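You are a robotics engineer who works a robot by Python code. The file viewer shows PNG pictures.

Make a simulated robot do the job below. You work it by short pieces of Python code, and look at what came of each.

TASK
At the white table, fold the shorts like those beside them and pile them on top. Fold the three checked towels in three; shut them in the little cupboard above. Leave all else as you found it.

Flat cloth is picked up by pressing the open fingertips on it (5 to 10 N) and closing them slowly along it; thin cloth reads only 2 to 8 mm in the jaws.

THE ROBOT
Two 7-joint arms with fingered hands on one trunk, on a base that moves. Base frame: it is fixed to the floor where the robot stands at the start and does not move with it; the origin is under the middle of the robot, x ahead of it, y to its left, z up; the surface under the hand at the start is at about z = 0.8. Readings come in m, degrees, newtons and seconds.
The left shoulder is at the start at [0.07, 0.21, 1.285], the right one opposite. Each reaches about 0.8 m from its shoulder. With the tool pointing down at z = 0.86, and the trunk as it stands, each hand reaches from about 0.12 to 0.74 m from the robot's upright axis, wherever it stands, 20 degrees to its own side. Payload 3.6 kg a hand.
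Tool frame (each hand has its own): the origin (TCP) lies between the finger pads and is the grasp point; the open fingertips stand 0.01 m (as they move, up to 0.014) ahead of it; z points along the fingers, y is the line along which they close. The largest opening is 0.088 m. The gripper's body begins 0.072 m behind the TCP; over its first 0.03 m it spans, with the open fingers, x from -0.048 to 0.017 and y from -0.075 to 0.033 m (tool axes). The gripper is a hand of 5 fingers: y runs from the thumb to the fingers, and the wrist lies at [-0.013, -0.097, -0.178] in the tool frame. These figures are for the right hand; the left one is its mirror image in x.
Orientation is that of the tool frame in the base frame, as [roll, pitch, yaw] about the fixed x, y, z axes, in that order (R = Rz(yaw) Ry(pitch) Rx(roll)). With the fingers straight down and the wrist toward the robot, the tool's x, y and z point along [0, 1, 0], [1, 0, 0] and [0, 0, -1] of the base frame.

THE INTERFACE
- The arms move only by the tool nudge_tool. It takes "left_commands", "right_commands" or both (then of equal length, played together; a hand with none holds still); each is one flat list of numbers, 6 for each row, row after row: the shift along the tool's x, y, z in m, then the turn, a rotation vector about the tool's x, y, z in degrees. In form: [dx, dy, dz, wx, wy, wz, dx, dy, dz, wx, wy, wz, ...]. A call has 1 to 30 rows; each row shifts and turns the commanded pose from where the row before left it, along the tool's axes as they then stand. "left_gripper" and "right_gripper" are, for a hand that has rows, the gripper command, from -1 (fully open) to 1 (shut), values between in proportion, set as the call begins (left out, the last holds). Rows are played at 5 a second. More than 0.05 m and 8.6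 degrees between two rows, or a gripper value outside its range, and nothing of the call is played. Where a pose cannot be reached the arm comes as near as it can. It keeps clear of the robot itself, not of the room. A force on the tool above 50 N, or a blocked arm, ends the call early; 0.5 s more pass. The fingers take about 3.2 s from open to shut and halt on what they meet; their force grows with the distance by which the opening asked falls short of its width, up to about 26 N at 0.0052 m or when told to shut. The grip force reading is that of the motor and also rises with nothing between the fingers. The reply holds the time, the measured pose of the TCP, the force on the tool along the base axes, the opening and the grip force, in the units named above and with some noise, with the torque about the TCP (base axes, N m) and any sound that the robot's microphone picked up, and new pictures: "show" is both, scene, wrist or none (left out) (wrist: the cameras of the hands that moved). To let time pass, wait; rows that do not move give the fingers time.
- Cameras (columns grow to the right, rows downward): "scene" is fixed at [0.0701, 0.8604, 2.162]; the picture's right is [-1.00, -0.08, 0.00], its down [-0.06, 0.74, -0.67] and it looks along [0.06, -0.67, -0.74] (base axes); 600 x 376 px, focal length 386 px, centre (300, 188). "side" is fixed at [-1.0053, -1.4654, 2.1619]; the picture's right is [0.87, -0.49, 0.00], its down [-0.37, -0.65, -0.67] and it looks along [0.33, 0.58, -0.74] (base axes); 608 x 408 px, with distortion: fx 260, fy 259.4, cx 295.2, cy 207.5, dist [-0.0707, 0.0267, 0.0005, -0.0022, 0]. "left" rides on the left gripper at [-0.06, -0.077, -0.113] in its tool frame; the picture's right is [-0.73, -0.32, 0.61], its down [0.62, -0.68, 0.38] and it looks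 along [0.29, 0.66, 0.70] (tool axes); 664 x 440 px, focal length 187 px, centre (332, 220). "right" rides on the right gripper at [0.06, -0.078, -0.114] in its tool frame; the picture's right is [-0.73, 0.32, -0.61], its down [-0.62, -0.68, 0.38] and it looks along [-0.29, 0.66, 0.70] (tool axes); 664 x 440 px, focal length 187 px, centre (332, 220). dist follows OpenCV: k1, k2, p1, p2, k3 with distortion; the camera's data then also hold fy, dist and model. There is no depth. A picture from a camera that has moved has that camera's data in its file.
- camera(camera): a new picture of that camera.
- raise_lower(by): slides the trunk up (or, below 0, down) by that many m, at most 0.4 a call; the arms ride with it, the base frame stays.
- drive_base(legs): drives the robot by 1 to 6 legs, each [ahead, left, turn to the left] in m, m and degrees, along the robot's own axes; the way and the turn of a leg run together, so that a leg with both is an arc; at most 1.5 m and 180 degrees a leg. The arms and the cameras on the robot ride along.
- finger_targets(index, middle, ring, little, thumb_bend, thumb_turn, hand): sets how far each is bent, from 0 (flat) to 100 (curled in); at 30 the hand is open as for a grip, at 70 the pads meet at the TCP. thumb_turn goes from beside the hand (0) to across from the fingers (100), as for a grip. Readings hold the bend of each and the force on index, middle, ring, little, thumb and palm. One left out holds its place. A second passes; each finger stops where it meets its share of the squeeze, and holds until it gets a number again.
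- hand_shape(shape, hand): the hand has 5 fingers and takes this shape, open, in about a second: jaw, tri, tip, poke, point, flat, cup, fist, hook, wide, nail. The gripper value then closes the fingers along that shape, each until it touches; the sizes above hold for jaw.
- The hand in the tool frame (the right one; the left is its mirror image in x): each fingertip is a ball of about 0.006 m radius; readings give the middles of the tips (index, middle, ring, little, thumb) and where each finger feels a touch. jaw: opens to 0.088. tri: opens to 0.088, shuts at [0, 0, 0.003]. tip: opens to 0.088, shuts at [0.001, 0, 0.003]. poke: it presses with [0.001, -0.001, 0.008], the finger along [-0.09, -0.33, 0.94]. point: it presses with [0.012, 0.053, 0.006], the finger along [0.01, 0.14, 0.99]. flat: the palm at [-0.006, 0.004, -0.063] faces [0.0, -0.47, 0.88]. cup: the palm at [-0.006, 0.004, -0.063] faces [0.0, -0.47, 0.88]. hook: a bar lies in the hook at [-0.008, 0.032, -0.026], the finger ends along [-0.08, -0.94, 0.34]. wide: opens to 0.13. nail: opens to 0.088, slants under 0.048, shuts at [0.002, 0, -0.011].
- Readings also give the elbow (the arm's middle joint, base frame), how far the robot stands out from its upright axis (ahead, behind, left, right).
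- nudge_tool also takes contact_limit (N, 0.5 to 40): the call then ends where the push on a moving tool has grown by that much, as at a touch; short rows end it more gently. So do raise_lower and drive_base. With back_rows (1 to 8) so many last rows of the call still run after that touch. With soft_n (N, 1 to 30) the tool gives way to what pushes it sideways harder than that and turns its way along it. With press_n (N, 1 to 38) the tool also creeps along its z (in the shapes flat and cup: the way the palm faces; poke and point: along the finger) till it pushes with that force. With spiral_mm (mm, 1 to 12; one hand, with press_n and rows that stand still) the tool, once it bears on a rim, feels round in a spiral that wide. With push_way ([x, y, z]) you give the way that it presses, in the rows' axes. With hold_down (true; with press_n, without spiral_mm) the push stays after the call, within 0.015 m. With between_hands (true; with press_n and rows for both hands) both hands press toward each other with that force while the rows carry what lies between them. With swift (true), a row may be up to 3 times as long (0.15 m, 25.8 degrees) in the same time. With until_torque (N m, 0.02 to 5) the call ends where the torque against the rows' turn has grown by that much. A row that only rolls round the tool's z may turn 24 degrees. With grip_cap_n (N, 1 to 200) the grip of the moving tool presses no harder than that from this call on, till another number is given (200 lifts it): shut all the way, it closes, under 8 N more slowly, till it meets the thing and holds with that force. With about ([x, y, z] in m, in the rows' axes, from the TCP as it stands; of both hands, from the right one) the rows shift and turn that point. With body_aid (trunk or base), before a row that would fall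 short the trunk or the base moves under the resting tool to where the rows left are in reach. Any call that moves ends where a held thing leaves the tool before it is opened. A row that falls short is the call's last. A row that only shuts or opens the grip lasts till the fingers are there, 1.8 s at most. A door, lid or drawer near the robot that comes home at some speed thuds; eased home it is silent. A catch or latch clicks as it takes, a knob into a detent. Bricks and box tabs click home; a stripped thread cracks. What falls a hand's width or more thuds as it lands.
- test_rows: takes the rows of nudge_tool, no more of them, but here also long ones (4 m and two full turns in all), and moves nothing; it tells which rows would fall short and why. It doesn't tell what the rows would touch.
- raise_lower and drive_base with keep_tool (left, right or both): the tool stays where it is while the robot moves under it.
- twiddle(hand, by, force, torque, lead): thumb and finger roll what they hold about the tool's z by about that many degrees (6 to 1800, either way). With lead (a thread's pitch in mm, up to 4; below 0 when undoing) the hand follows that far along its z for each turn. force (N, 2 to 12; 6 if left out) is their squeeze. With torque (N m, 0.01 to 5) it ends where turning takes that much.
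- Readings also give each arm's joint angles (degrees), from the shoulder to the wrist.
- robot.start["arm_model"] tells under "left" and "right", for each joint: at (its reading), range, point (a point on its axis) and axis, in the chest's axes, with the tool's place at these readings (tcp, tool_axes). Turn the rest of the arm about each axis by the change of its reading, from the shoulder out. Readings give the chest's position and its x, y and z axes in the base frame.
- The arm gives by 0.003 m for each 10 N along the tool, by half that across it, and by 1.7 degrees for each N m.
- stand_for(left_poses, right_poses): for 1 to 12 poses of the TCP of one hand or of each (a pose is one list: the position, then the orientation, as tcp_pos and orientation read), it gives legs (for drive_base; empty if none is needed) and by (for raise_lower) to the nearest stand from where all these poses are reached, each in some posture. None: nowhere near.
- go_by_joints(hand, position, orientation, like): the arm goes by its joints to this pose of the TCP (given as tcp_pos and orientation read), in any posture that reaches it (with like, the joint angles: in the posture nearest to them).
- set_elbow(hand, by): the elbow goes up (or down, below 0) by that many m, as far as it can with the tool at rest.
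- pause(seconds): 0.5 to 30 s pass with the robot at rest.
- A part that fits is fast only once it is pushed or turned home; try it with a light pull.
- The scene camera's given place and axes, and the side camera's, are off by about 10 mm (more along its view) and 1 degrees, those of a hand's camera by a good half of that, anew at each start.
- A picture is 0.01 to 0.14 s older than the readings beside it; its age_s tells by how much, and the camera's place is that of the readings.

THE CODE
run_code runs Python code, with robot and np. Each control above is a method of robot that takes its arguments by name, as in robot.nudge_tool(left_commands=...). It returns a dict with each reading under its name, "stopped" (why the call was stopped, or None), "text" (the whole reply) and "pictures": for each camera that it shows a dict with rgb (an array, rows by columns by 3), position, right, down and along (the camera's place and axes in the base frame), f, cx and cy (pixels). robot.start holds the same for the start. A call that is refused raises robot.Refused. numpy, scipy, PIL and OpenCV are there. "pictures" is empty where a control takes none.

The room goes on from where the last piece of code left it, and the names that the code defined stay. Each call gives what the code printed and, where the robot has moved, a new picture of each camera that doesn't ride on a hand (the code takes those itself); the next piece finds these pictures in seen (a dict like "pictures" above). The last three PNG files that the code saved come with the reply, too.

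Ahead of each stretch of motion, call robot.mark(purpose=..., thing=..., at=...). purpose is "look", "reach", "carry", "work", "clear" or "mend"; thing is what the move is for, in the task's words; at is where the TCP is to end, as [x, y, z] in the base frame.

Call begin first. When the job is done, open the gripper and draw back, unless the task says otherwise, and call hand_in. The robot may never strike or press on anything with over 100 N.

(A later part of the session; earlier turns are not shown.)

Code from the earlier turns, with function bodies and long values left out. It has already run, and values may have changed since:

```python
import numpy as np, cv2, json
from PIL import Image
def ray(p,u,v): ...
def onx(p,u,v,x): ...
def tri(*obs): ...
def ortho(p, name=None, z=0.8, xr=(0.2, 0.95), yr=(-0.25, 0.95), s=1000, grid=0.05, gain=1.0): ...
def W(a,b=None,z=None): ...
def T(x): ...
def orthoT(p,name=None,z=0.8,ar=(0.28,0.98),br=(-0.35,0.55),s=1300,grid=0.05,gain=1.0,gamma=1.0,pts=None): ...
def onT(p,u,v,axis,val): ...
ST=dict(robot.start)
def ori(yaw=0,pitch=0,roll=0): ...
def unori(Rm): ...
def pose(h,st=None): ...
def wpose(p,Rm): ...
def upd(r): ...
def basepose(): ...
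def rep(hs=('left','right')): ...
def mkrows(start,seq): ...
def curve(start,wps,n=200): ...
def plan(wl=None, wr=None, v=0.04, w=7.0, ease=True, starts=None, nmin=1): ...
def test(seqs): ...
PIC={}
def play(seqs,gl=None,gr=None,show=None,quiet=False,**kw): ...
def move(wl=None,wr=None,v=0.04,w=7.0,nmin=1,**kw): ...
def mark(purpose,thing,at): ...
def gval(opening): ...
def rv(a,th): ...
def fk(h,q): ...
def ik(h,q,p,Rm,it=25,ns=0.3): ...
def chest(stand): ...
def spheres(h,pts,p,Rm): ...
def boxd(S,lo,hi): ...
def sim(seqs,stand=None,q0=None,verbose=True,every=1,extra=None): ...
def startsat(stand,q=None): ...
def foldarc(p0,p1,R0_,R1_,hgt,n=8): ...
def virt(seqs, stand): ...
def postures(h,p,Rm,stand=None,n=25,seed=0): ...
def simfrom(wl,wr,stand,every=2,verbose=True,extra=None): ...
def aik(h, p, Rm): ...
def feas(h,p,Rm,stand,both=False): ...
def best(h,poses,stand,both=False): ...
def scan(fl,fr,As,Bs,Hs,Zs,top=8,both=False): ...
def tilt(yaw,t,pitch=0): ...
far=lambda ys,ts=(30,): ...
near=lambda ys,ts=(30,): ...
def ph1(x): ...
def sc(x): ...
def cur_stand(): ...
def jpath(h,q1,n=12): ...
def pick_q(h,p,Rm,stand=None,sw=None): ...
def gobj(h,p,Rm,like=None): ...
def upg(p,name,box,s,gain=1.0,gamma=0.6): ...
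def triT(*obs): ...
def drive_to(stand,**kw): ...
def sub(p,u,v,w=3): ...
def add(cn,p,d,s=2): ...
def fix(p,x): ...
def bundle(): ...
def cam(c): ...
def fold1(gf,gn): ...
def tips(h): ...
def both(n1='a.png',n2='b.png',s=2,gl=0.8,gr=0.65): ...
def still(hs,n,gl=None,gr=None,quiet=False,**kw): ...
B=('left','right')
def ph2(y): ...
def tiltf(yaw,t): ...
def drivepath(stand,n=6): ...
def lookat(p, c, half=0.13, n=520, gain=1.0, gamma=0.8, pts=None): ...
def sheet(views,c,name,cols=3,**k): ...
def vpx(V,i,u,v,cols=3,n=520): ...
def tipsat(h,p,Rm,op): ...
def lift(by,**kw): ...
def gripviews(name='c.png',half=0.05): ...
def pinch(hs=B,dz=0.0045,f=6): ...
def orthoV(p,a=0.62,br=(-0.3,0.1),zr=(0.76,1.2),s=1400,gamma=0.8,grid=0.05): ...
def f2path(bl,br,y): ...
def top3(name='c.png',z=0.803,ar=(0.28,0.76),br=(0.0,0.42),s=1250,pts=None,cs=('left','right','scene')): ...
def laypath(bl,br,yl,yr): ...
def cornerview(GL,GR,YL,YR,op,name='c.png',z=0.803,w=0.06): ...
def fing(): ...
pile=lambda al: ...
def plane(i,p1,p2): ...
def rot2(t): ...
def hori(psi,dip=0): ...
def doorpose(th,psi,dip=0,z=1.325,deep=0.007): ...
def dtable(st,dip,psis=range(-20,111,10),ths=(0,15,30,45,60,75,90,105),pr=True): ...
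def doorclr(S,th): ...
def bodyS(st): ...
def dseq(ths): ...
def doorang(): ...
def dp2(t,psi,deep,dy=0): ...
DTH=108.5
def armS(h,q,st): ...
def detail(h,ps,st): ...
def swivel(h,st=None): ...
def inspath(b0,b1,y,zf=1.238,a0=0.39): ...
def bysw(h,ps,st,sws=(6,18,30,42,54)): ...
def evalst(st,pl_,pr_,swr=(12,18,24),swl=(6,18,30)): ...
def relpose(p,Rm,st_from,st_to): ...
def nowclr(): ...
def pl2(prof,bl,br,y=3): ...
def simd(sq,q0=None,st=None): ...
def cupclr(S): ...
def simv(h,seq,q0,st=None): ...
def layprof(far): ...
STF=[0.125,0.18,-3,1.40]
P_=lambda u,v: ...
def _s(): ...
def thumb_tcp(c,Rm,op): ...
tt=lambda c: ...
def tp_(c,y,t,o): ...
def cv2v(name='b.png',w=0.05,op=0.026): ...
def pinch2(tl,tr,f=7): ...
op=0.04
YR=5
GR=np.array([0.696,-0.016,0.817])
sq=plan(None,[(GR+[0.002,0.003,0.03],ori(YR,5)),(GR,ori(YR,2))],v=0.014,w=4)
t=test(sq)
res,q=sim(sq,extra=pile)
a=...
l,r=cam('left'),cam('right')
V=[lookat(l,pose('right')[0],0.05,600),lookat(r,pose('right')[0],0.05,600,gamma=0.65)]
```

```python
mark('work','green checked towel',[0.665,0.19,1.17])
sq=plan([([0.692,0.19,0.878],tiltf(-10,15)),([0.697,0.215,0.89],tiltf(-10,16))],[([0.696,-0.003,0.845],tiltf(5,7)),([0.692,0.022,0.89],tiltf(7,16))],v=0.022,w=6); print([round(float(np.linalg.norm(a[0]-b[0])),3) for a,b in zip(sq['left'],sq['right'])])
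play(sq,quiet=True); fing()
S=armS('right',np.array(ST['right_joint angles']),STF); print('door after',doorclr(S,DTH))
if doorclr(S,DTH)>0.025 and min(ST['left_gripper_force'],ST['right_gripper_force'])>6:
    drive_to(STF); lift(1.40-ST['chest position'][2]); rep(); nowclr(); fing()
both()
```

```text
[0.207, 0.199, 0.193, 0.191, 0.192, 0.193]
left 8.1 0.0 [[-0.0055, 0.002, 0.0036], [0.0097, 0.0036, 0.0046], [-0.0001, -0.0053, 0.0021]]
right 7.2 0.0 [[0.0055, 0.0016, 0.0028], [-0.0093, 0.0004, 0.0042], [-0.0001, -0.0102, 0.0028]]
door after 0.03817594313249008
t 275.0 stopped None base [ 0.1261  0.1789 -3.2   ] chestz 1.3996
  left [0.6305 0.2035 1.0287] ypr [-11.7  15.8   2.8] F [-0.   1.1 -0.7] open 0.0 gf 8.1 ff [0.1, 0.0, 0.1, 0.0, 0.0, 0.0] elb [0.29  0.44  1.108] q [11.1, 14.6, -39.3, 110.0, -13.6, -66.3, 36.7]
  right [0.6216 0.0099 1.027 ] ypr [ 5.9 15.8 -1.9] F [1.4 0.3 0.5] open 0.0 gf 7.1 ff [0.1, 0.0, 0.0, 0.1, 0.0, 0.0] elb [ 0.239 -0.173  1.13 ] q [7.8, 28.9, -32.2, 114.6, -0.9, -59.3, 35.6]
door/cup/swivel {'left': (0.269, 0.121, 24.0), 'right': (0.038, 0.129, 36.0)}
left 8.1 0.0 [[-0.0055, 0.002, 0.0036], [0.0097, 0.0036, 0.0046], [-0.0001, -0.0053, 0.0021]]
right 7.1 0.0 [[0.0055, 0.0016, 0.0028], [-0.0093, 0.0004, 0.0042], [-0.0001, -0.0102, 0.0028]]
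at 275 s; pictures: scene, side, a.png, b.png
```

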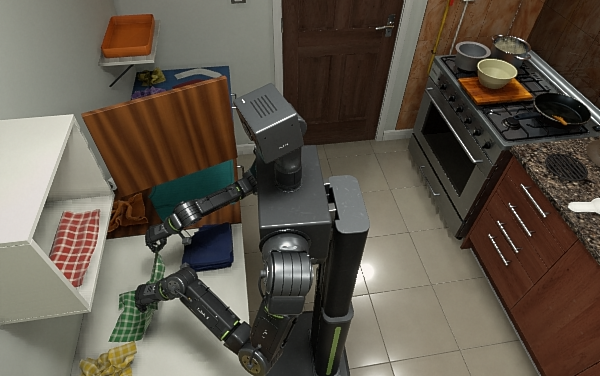

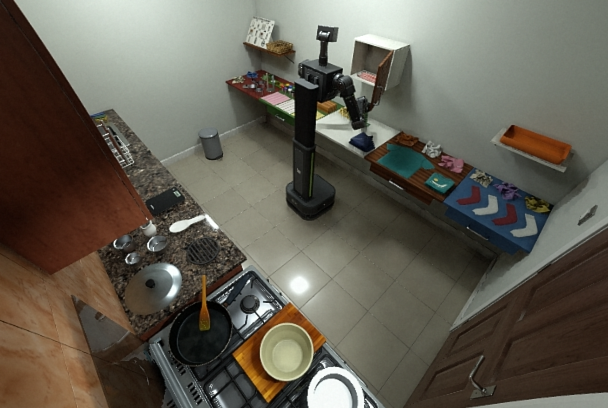

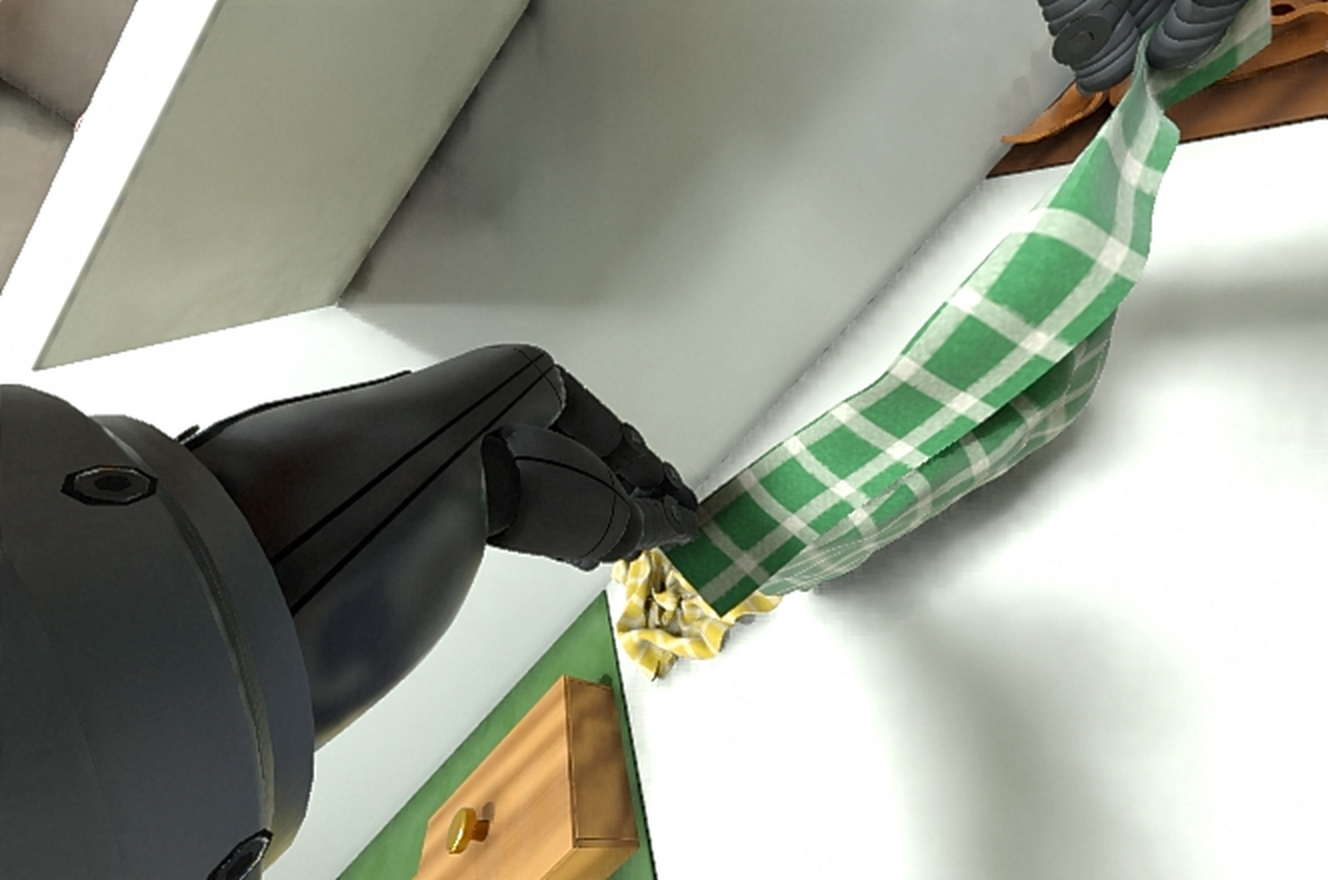

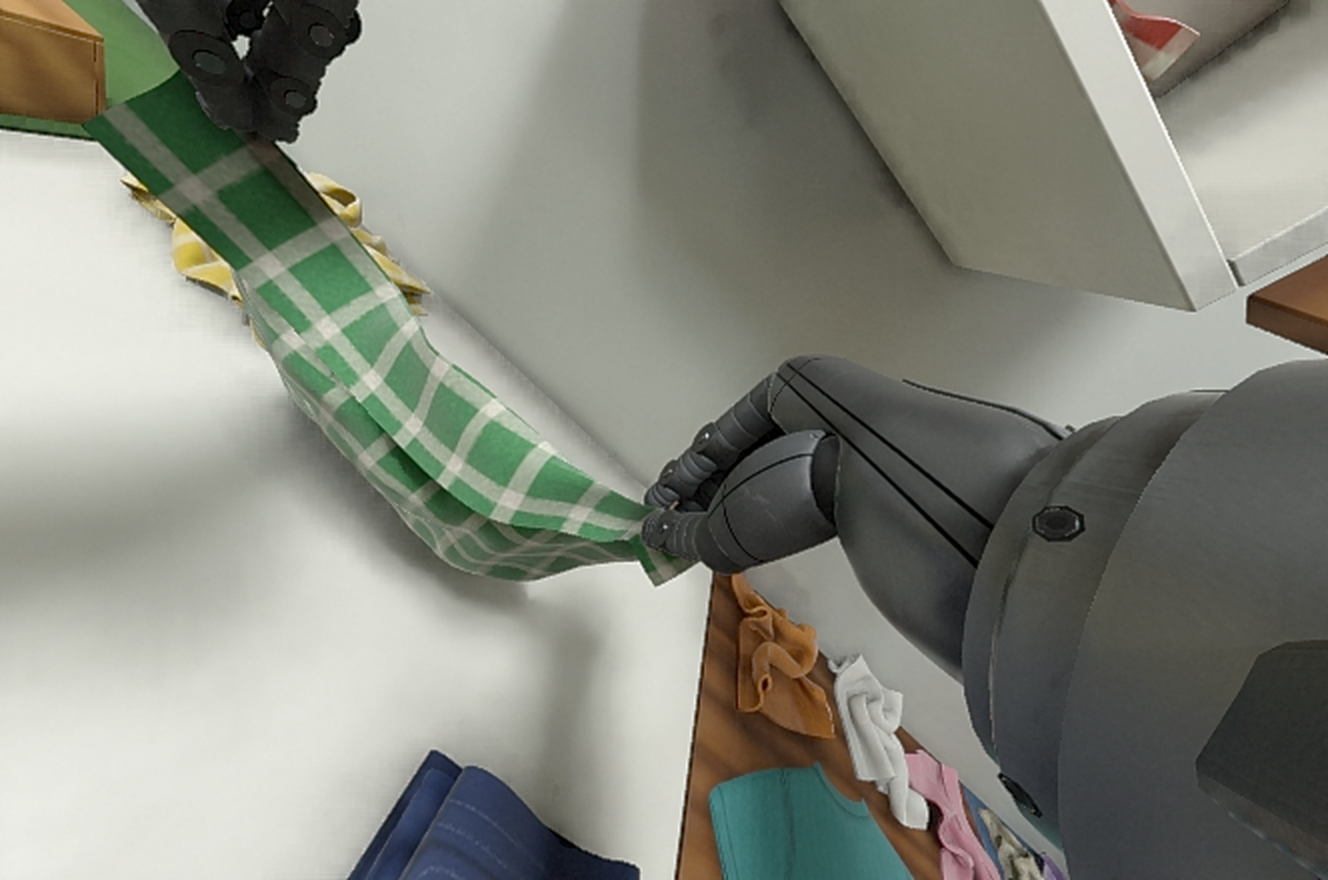

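```python
prof=[(0.645,1.09,30,0.5),(0.668,1.145,42,1)]
wl=[([a,0.2035+(0.284-0.2035)*k,z],tiltf(-12-3*k,t)) for a,z,t,k in prof]; wr=[([a,0.0099+(0.084-0.0099)*k,z],tiltf(6+6*k,t)) for a,z,t,k in prof]
sq=plan(wl,wr,v=0.03,w=6); t=test(sq); print(len(sq['left']),t[:60]); res,q=sim(sq,extra=pile); o,q=simd(sq)
if t.startswith('every') and o[:,[2,7,4,9]].min()>0.012:
    play(sq); fing(); nowclr()
    s=cam('scene'); V=[lookat(s,[0.66,0.186,0.95],0.25,700),lookat(cam('left'),[0.67,0.186,1.0],0.2,700),lookat(cam('right'),[0.67,0.186,1.0],0.2,700)]
    Image.fromarray(np.hstack([v['rgb'] for v in V])).save('c.png')
```

```text
7 every row is in reach
left fingertips at the last pose, as n
 err 0.000 margin 16 arms 0.060 cup 0.018 body 0.053 table 0.250 extra 0.164 | qL [  5.  23. -26. 123. -18. -48.  29.] qR [ 12.  18. -35. 118. -22. -49.  33.]
left err 0.000 margin 16 door 0.275 (elbow 0.459) cup 0.024
right err 0.000 margin 22 door 0.038 (elbow 0.038) cup 0.025
t 278.1 stopped None base [ 0.1261  0.1789 -3.2   ] chestz 1.4002
  left [0.6672 0.2839 1.1458] ypr [-20.1  40.3  13.2] F [-0.9 -0.1 -0.5] open 0.0 gf 8.2 ff [0.0, 0.0, 0.1, 0.1, 0.0, 0.0] elb [0.28  0.519 1.132] q [8.6, 29.4, -31.7, 123.9, -20.2, -50.6, 38.2]
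  right [0.6669 0.0834 1.1449] ypr [ 16.2  40.9 -10.9] F [1.9 1.5 1.4] open 0.0 gf 7.8 ff [0.1, 0.0, 0.0, 0.1, 0.0, 0.0] elb [ 0.265 -0.126  1.117] q [12.3, 19.5, -36.1, 118.5, -22.1, -49.9, 34.6]
left 8.2 0.0 [[-0.0055, 0.002, 0.0036], [0.0094, 0.0032, 0.0061], [-0.0001, -0.0053, 0.0021]]
right 7.8 0.0 [[0.0055, 0.0016, 0.0028], [-0.0093, 0.0004, 0.0042], [-0.0001, -0.0102, 0.0028]]
door/cup/swivel {'left': (0.327, 0.023, 36.0), 'right': (0.052, 0.025, 24.0)}
at 278 s; pictures: scene, side
```

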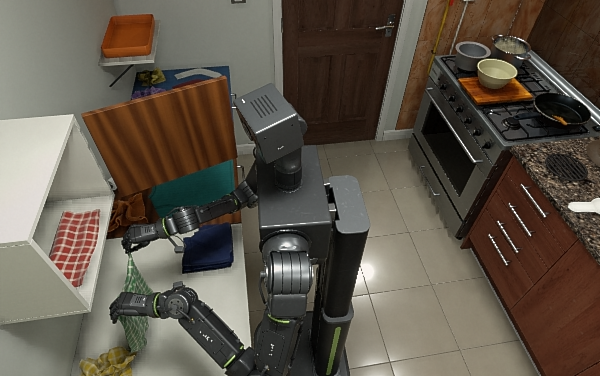

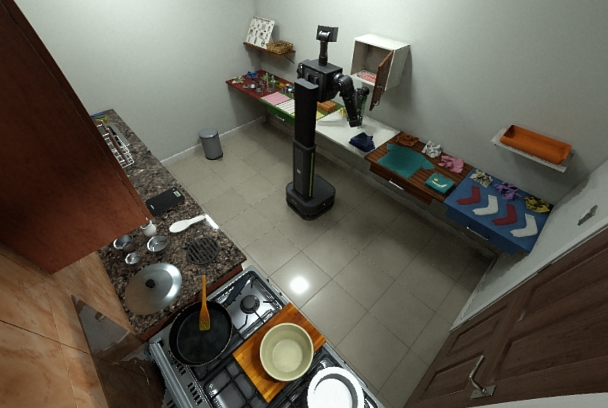

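```python
Image.fromarray(np.hstack([cv2.resize(v['rgb'],(600,600)) for v in V])).save('c.png')
```

```text
at 278 s; pictures: c.png
```

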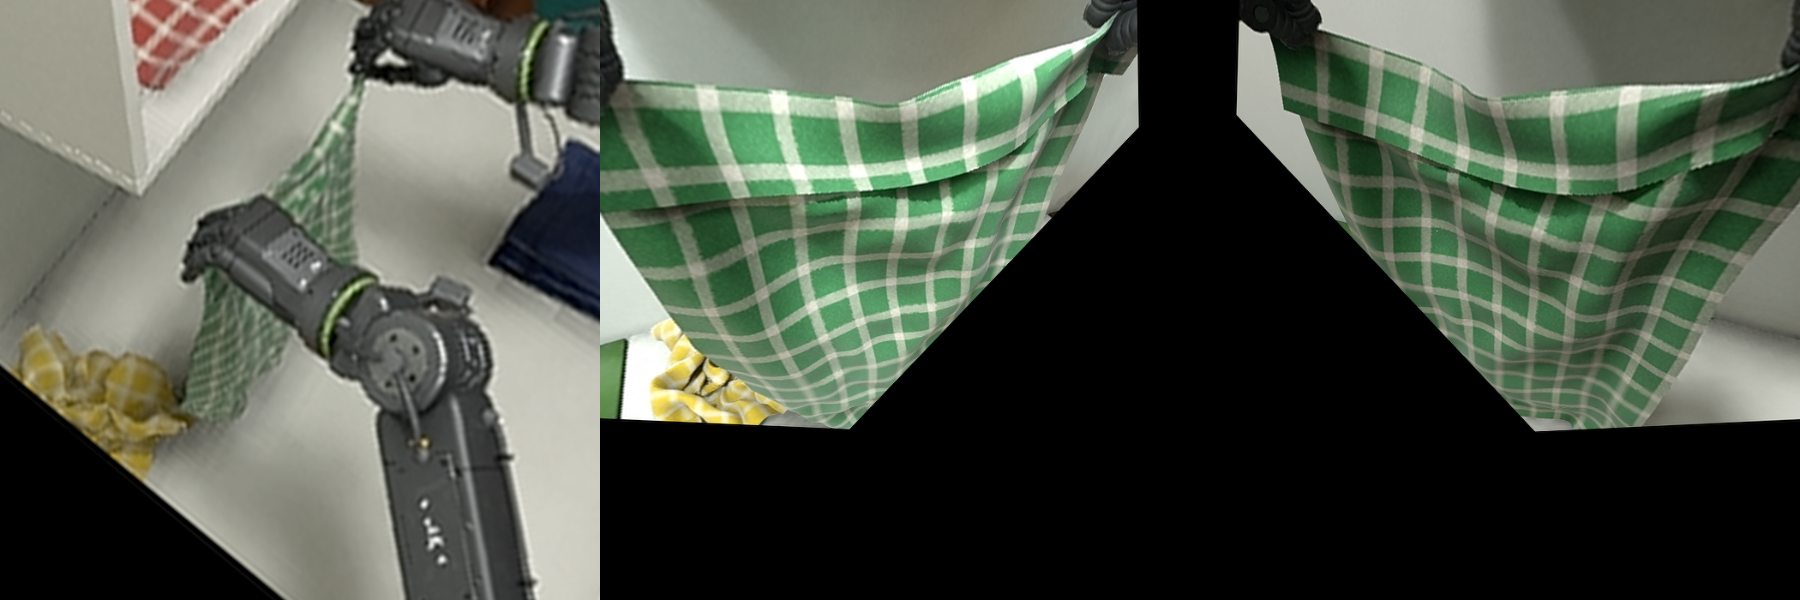

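```python
s=cam('scene'); sd=cam('side'); l,r=PIC['left'],PIC['right']
V=[lookat(s,[0.74,0.22,0.82],0.12,700),lookat(sd,[0.72,0.18,0.86],0.22,700)]
V2=[lookat(l,[0.74,0.25,0.82],0.14,700),lookat(r,[0.72,0.18,0.82],0.16,700,gamma=0.65)]
Image.fromarray(np.vstack([np.hstack([v['rgb'] for v in V]),np.hstack([v['rgb'] for v in V2])])).save('c.png')
```

```text
at 278 s; pictures: c.png
```

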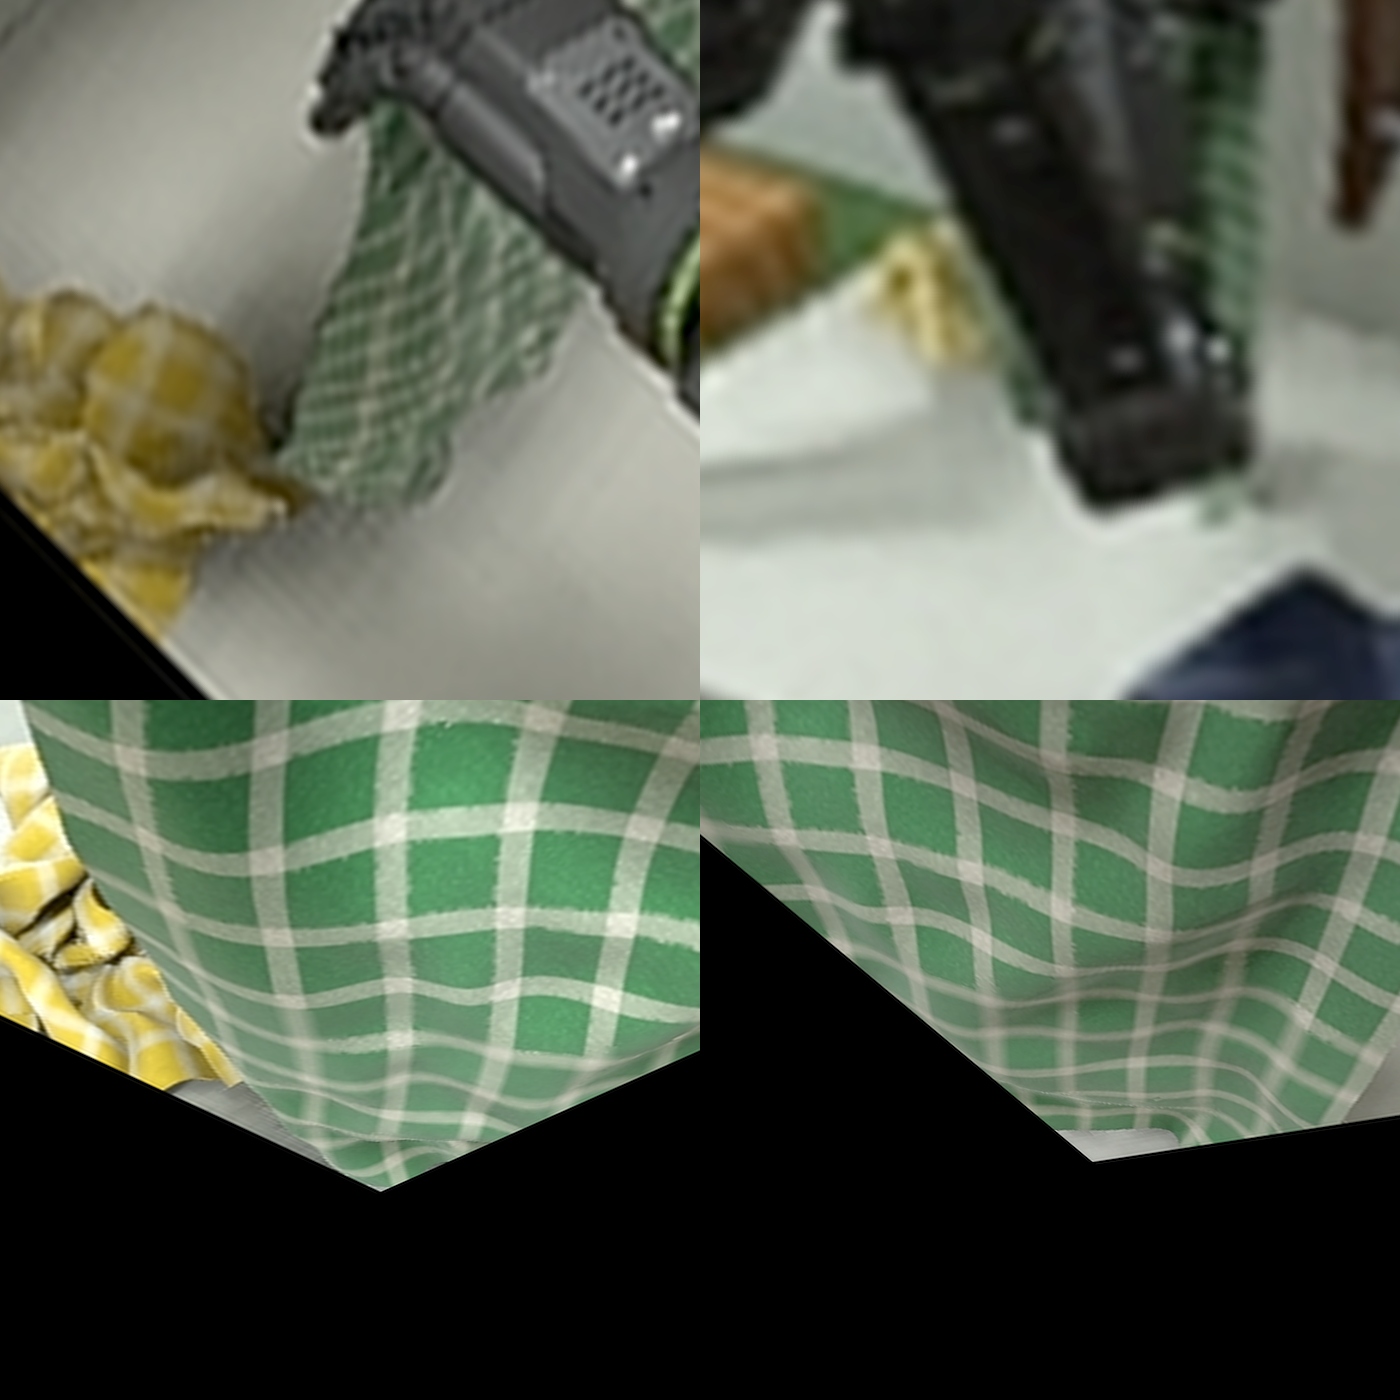

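```python
wl=[([0.648,0.285,1.178],tiltf(-15,48))]; wr=[([0.648,0.083,1.178],tiltf(12,48))]
sq=plan(wl,wr,v=0.02,w=6); t=test(sq); print(len(sq['left']),t[:60]); o,q=simd(sq)
if t.startswith('every') and o[:,[2,7,4,9]].min()>0.012:
    play(sq); fing(); nowclr()
    s=cam('scene'); V=[lookat(s,[0.68,0.2,0.88],0.2,800),lookat(cam('side'),[0.68,0.18,0.9],0.25,800)]
    Image.fromarray(np.hstack([v['rgb'] for v in V])).save('c.png')
```

```text
4 every row is in reach
left fingertips at the last pose, as n
left err 0.000 margin 14 door 0.330 (elbow 0.519) cup 0.023
right err 0.000 margin 20 door 0.055 (elbow 0.055) cup 0.024
t 279.5 stopped None base [ 0.1261  0.1788 -3.2   ] chestz 1.3998
  left [0.6483 0.2847 1.1781] ypr [-21.5  45.8  15.9] F [-1.1  0.4 -0.4] open 0.0 gf 8.0 ff [0.1, 0.1, 0.0, 0.0, 0.0, 0.0] elb [0.265 0.519 1.128] q [5.1, 29.2, -30.5, 130.1, -26.3, -50.4, 38.6]
  right [0.648  0.0834 1.1779] ypr [ 17.7  46.4 -13. ] F [2.1 0.7 0.9] open 0.0 gf 7.7 ff [0.0, 0.1, 0.1, 0.0, 0.0, 0.0] elb [ 0.252 -0.129  1.114] q [9.6, 20.3, -35.9, 125.0, -27.1, -49.5, 35.4]
left 8.0 0.0 [[-0.0055, 0.002, 0.0036], [0.0094, 0.0032, 0.0061], [-0.0001, -0.0053, 0.0021]]
right 7.7 0.0 [[0.0055, 0.0016, 0.0028], [-0.0093, 0.0004, 0.0042], [-0.0001, -0.0102, 0.0028]]
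door/cup/swivel {'left': (0.328, 0.03, 36.0), 'right': (0.057, 0.031, 24.0)}
at 280 s; pictures: scene, side, c.png
```

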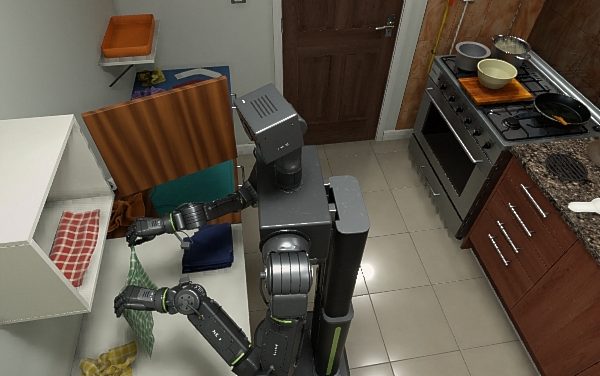

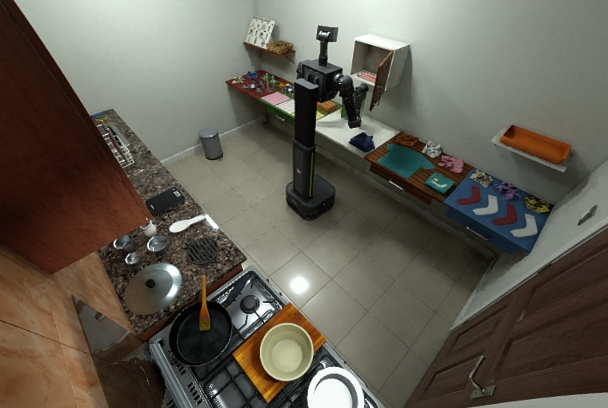

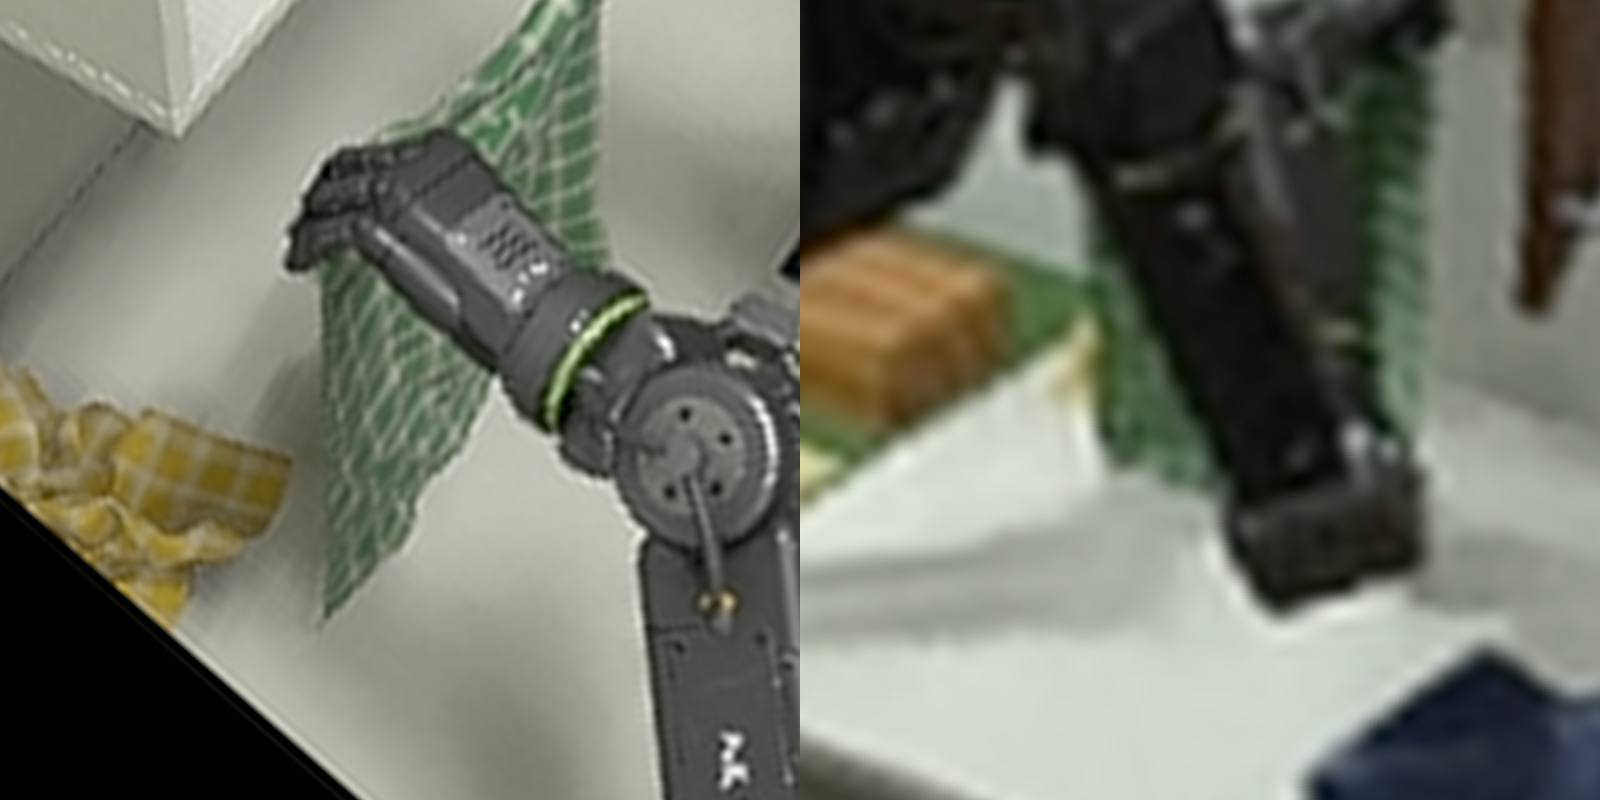

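```python
print(triT((V[0],325,620),(V[1],305,460)), onT(V[0],325,620,0,0.655), onT(V[0],325,620,1,0.305))
l,r=cam('left'),cam('right')
Image.fromarray(np.hstack([orthoV(l,a=0.655,br=(0.0,0.36),zr=(0.9,1.2),s=2000),orthoV(r,a=0.655,br=(0.0,0.36),zr=(0.9,1.2),s=2000)])).save('c.png')
```

```text
(array([0.6802, 0.2785, 0.8145]), [[-11.6, -44.5], [-31.4, 18.0]]) [0.655  0.3038 0.835 ] [0.6541 0.305  0.838 ]
at 281 s; pictures: c.png
```

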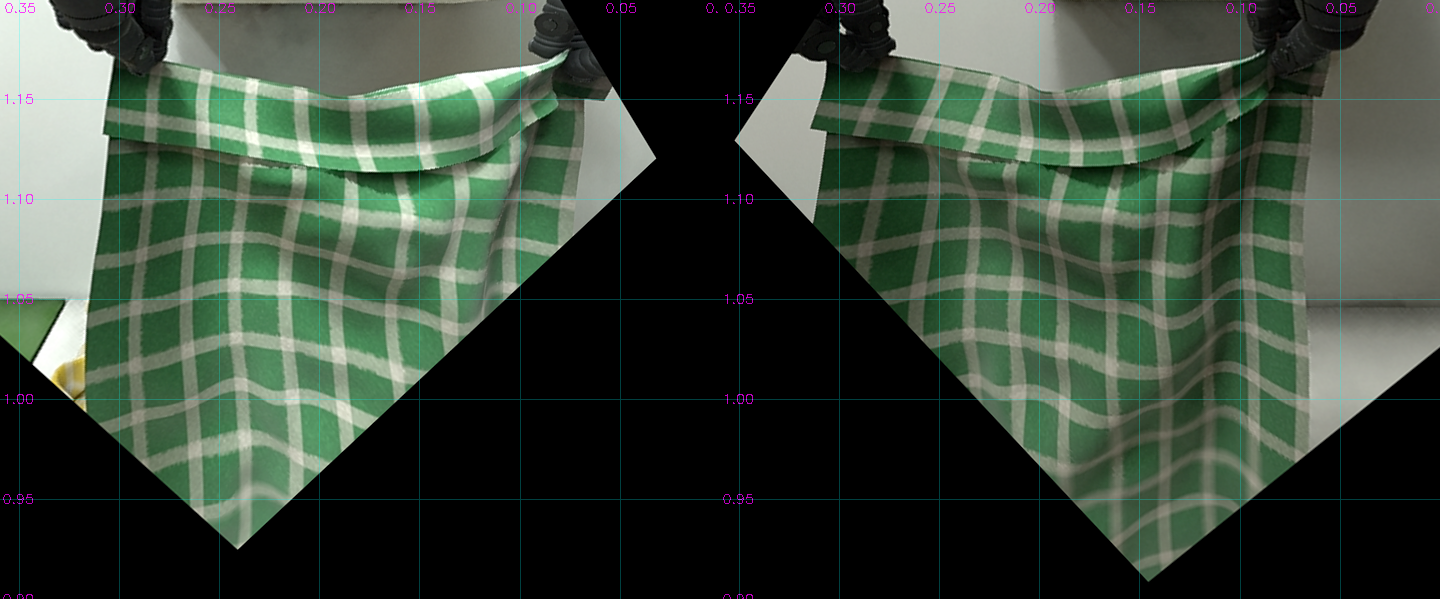

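```python
prof=[(0.648,1.146,46),(0.60,1.112,44),(0.52,1.052,38),(0.43,0.968,26),(0.352,0.90,8)]
bl,br=0.290,0.083
wl=[([a,bl,z],tiltf(-15,t)) for a,z,t in prof]; wr=[([a,br,z],tiltf(12,t)) for a,z,t in prof]
sq=plan(wl,wr,v=0.027,w=7); t=test(sq); print(len(sq['left']),t[:60]); res,q=sim(sq,extra=pile); o,q=simd(sq)
if t.startswith('every') and o[:,[2,7,4,9]].min()>0.012:
    mark('work','green checked towel',[0.352,0.186,0.90])
    play(sq); fing(); top3(ar=(0.28,0.76),br=(0.0,0.40))
    l,r,s=PIC['left'],PIC['right'],PIC['scene']
    V=[lookat(x,[0.55,0.2,0.81],0.2,600) for x in (l,r,s)]
    Image.fromarray(np.hstack([v['rgb'] for v in V])).save('b.png')
```

```text
17 every row is in reach
left fingertips at the last pose, as n
 err 0.000 margin 12 arms 0.084 cup 0.016 body -0.012 table 0.156 extra 0.072 | qL [-25.  42. -54. 122. -44. -54.  73.] qR [-23.  35. -54. 120. -41. -53.  63.]
left err 0.000 margin 12 door 0.334 (elbow 0.518) cup 0.032
right err 0.000 margin 17 door 0.062 (elbow 0.062) cup 0.032
t 285.8 stopped None base [ 0.1261  0.1788 -3.2   ] chestz 1.4006
  left [0.3525 0.2902 0.8988] ypr [-15.1   8.    2. ] F [0.4 0.3 0.2] open 0.0 gf 7.4 ff [0.0, 0.0, 0.0, 0.0, 0.1, 0.1] elb [0.058 0.53  1.173] q [-39.6, 29.4, -34.5, 121.1, -41.5, -40.8, 54.8]
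  right [0.3538 0.0848 0.8996] ypr [11.9  8.2 -1.5] F [ 0.8 -0.3  0.8] open 0.0 gf 7.1 ff [0.0, 0.0, 0.1, 0.0, 0.0, 0.0] elb [ 0.037 -0.142  1.152] q [-34.2, 25.4, -39.6, 119.1, -39.7, -43.3, 49.6]
left 7.4 0.0 [[-0.0055, 0.002, 0.0036], [0.0091, 0.0035, 0.0047], [-0.0001, -0.0053, 0.0021]]
right 7.1 0.0 [[0.0055, 0.0016, 0.0028], [-0.0093, 0.0004, 0.0042], [-0.0001, -0.0102, 0.0028]]
at 286 s; pictures: scene, side, c.png, b.png
```

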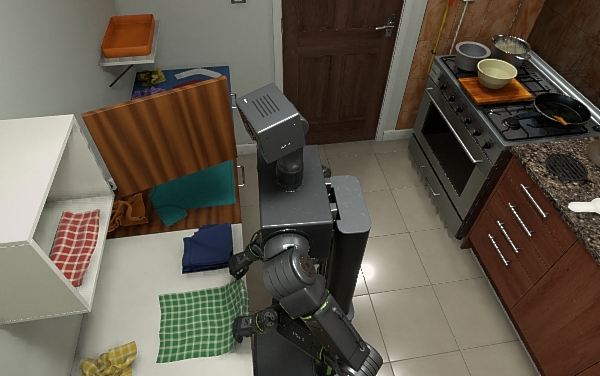

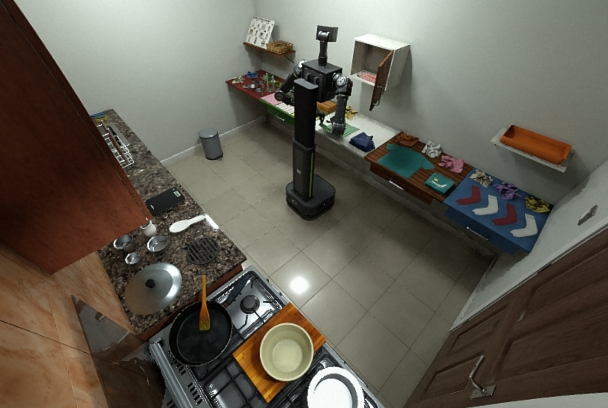

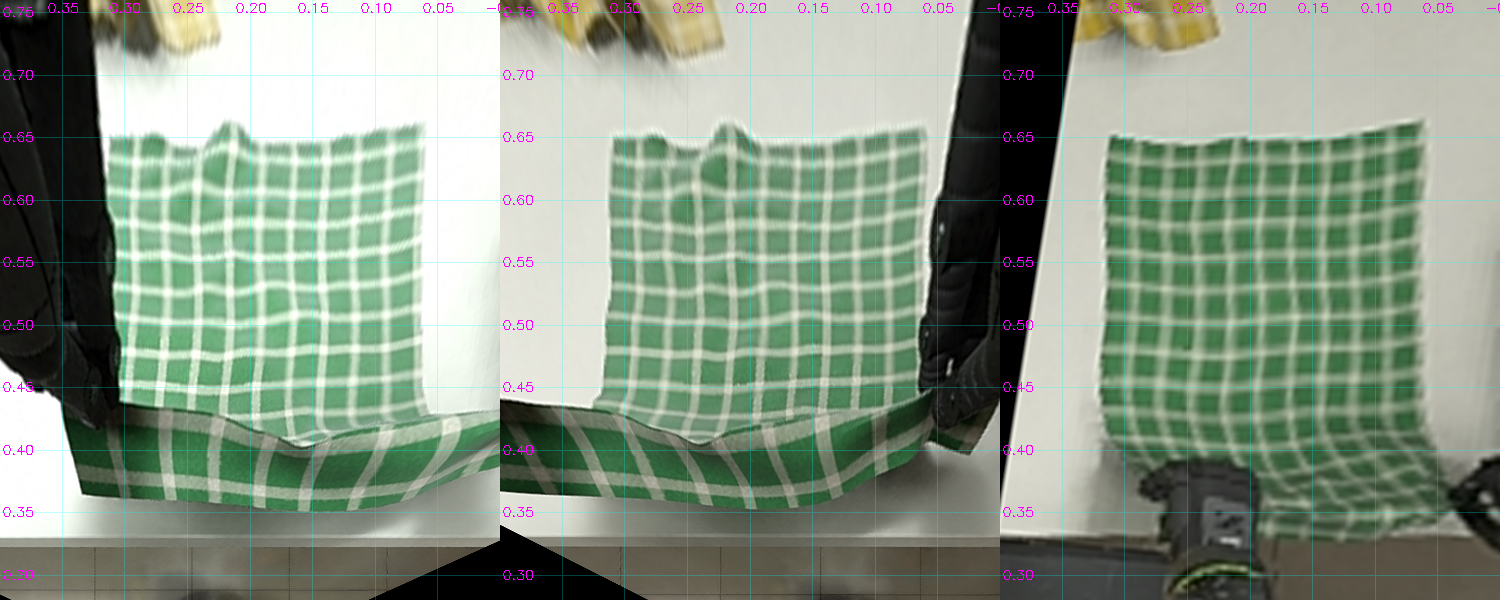

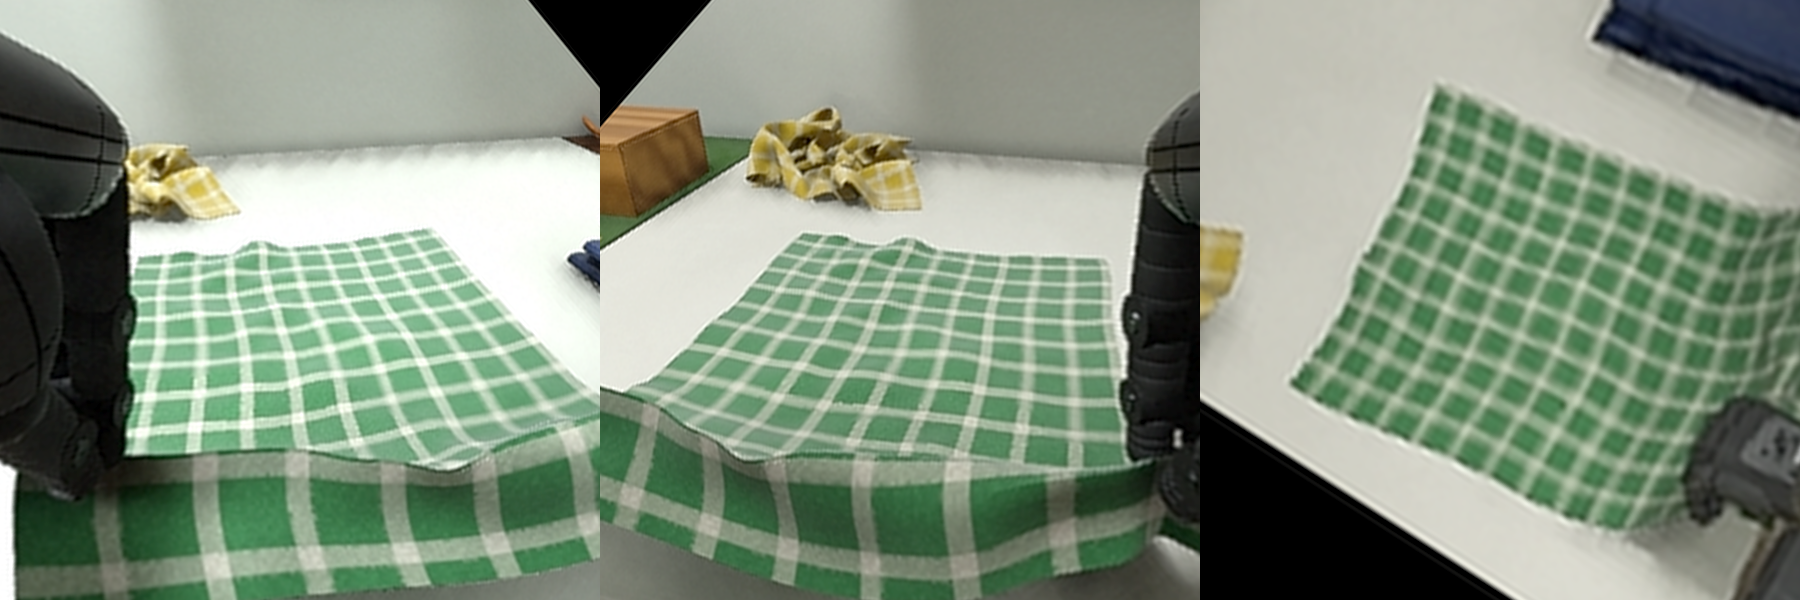

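```python
prof=[(0.408,0.895,2),(0.465,0.866,-5),(0.496,0.828,-10)]
bl,br=0.294,0.086
wl=[([a,bl,z],tiltf(-15,t)) for a,z,t in prof]; wr=[([a+0.003,br,z],tiltf(12,t)) for a,z,t in prof]
sq=plan(wl,wr,v=0.027,w=6); t=test(sq); print(len(sq['left']),t[:60]); res,q=sim(sq,extra=pile); o,q=simd(sq)
if t.startswith('every') and o[:,[2,7,4,9]].min()>0.012:
    mark('work','green checked towel',[0.497,0.19,0.828])
    play(sq); fing(); top3(ar=(0.33,0.70),br=(0.0,0.40)); gripviews('b.png',0.07)
```

```text
8 every row is in reach
left fingertips at the last pose, as n
 err 0.000 margin 23 arms 0.086 cup 0.263 body 0.021 table 0.093 extra 0.049 | qL [  4.  33. -51.  94.   7. -49.  45.] qR [  6.  21. -50.  89.   4. -54.  38.]
left err 0.000 margin 23 door 0.443 (elbow 0.518) cup 0.278
right err 0.000 margin 24 door 0.069 (elbow 0.069) cup 0.277
t 288.9 stopped None base [ 0.1261  0.1789 -3.2   ] chestz 1.3999
  left [0.4956 0.2941 0.8278] ypr [-15.5  -9.9  -2.6] F [ 1.1 -0.1  1.1] open 0.0 gf 8.4 ff [0.0, 0.0, 0.0, 0.1, 0.1, 0.0] elb [0.227 0.508 1.118] q [-2.0, 27.4, -40.3, 94.8, 6.8, -50.8, 33.8]
  right [0.4983 0.0855 0.8269] ypr [ 12.4 -10.    2. ] F [-0.3 -2.3 -0.3] open 0.0 gf 7.5 ff [0.0, 0.0, 0.1, 0.0, 0.0, 0.0] elb [ 0.21  -0.11   1.102] q [1.4, 17.5, -41.8, 89.5, 2.4, -54.0, 30.3]
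left 8.4 0.0 [[-0.0055, 0.002, 0.0036], [0.0091, 0.0035, 0.0047], [-0.0001, -0.0053, 0.0021]]
right 7.5 0.0 [[0.0055, 0.0016, 0.0028], [-0.0093, 0.0004, 0.0042], [-0.0001, -0.0102, 0.0028]]
at 289 s; pictures: scene, side, c.png, b.png
```

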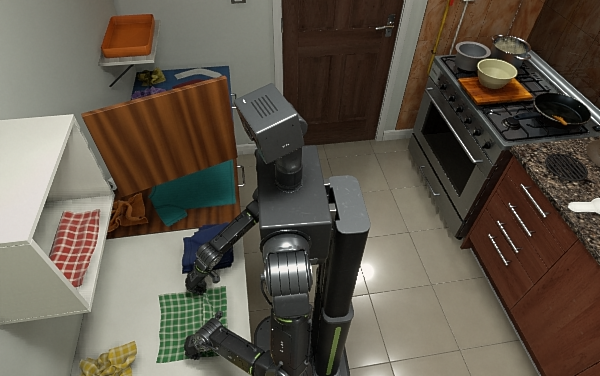

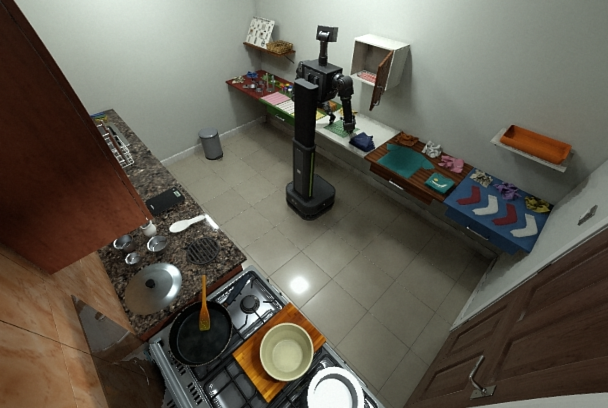

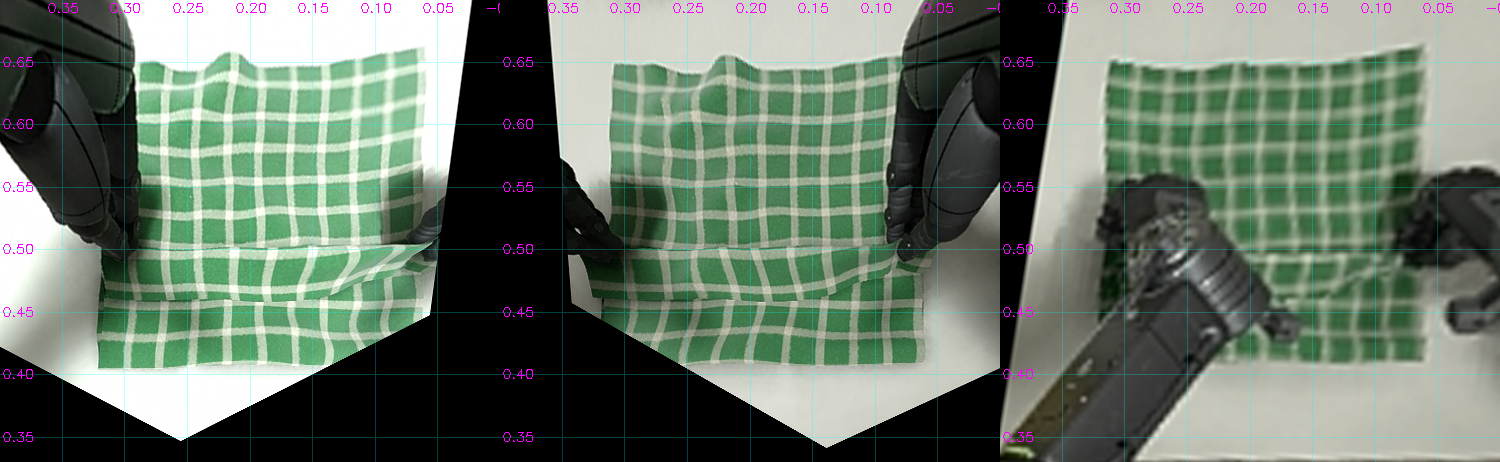

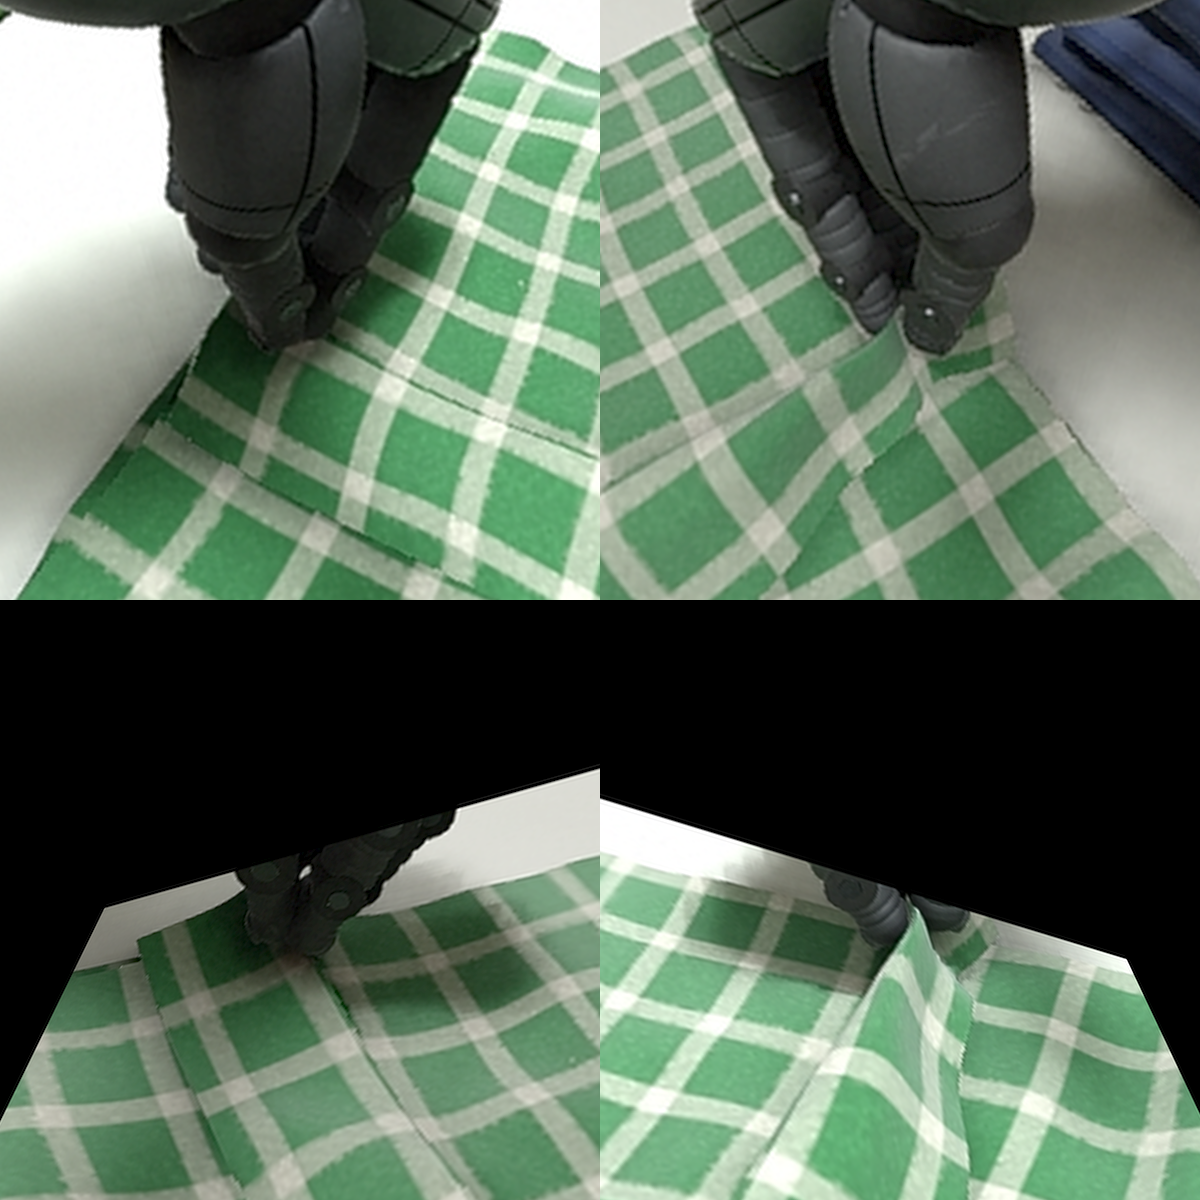

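```python
mark('clear','green checked towel',[0.50,0.19,0.87])
still(B,1,gl=gval(0.034),gr=gval(0.034),quiet=True)
pl,pr=pose('left')[0],pose('right')[0]
move([(pl+[0.004,0,0.042],tiltf(-14,-4))],[(pr+[0.004,0,0.042],tiltf(12,-4))],v=0.022,quiet=True); fing(); top3(ar=(0.33,0.70),br=(0.0,0.40))
V=[lookat(PIC[x],[0.49,0.19,0.81],0.15,600) for x in ('left','right','scene')]
Image.fromarray(np.hstack([v['rgb'] for v in V])).save('b.png')
```

```text
left 0.1 0.0308 [[-0.0051, 0.0233, 0.0046], [0.0093, 0.0232, 0.0029], [0.0005, -0.0228, 0.0029]]
right 0.0 0.0336 [[0.0054, 0.0214, 0.0031], [-0.0085, 0.023, 0.0029], [-0.0001, -0.0247, 0.0023]]
at 292 s; pictures: scene, side, c.png, b.png
```

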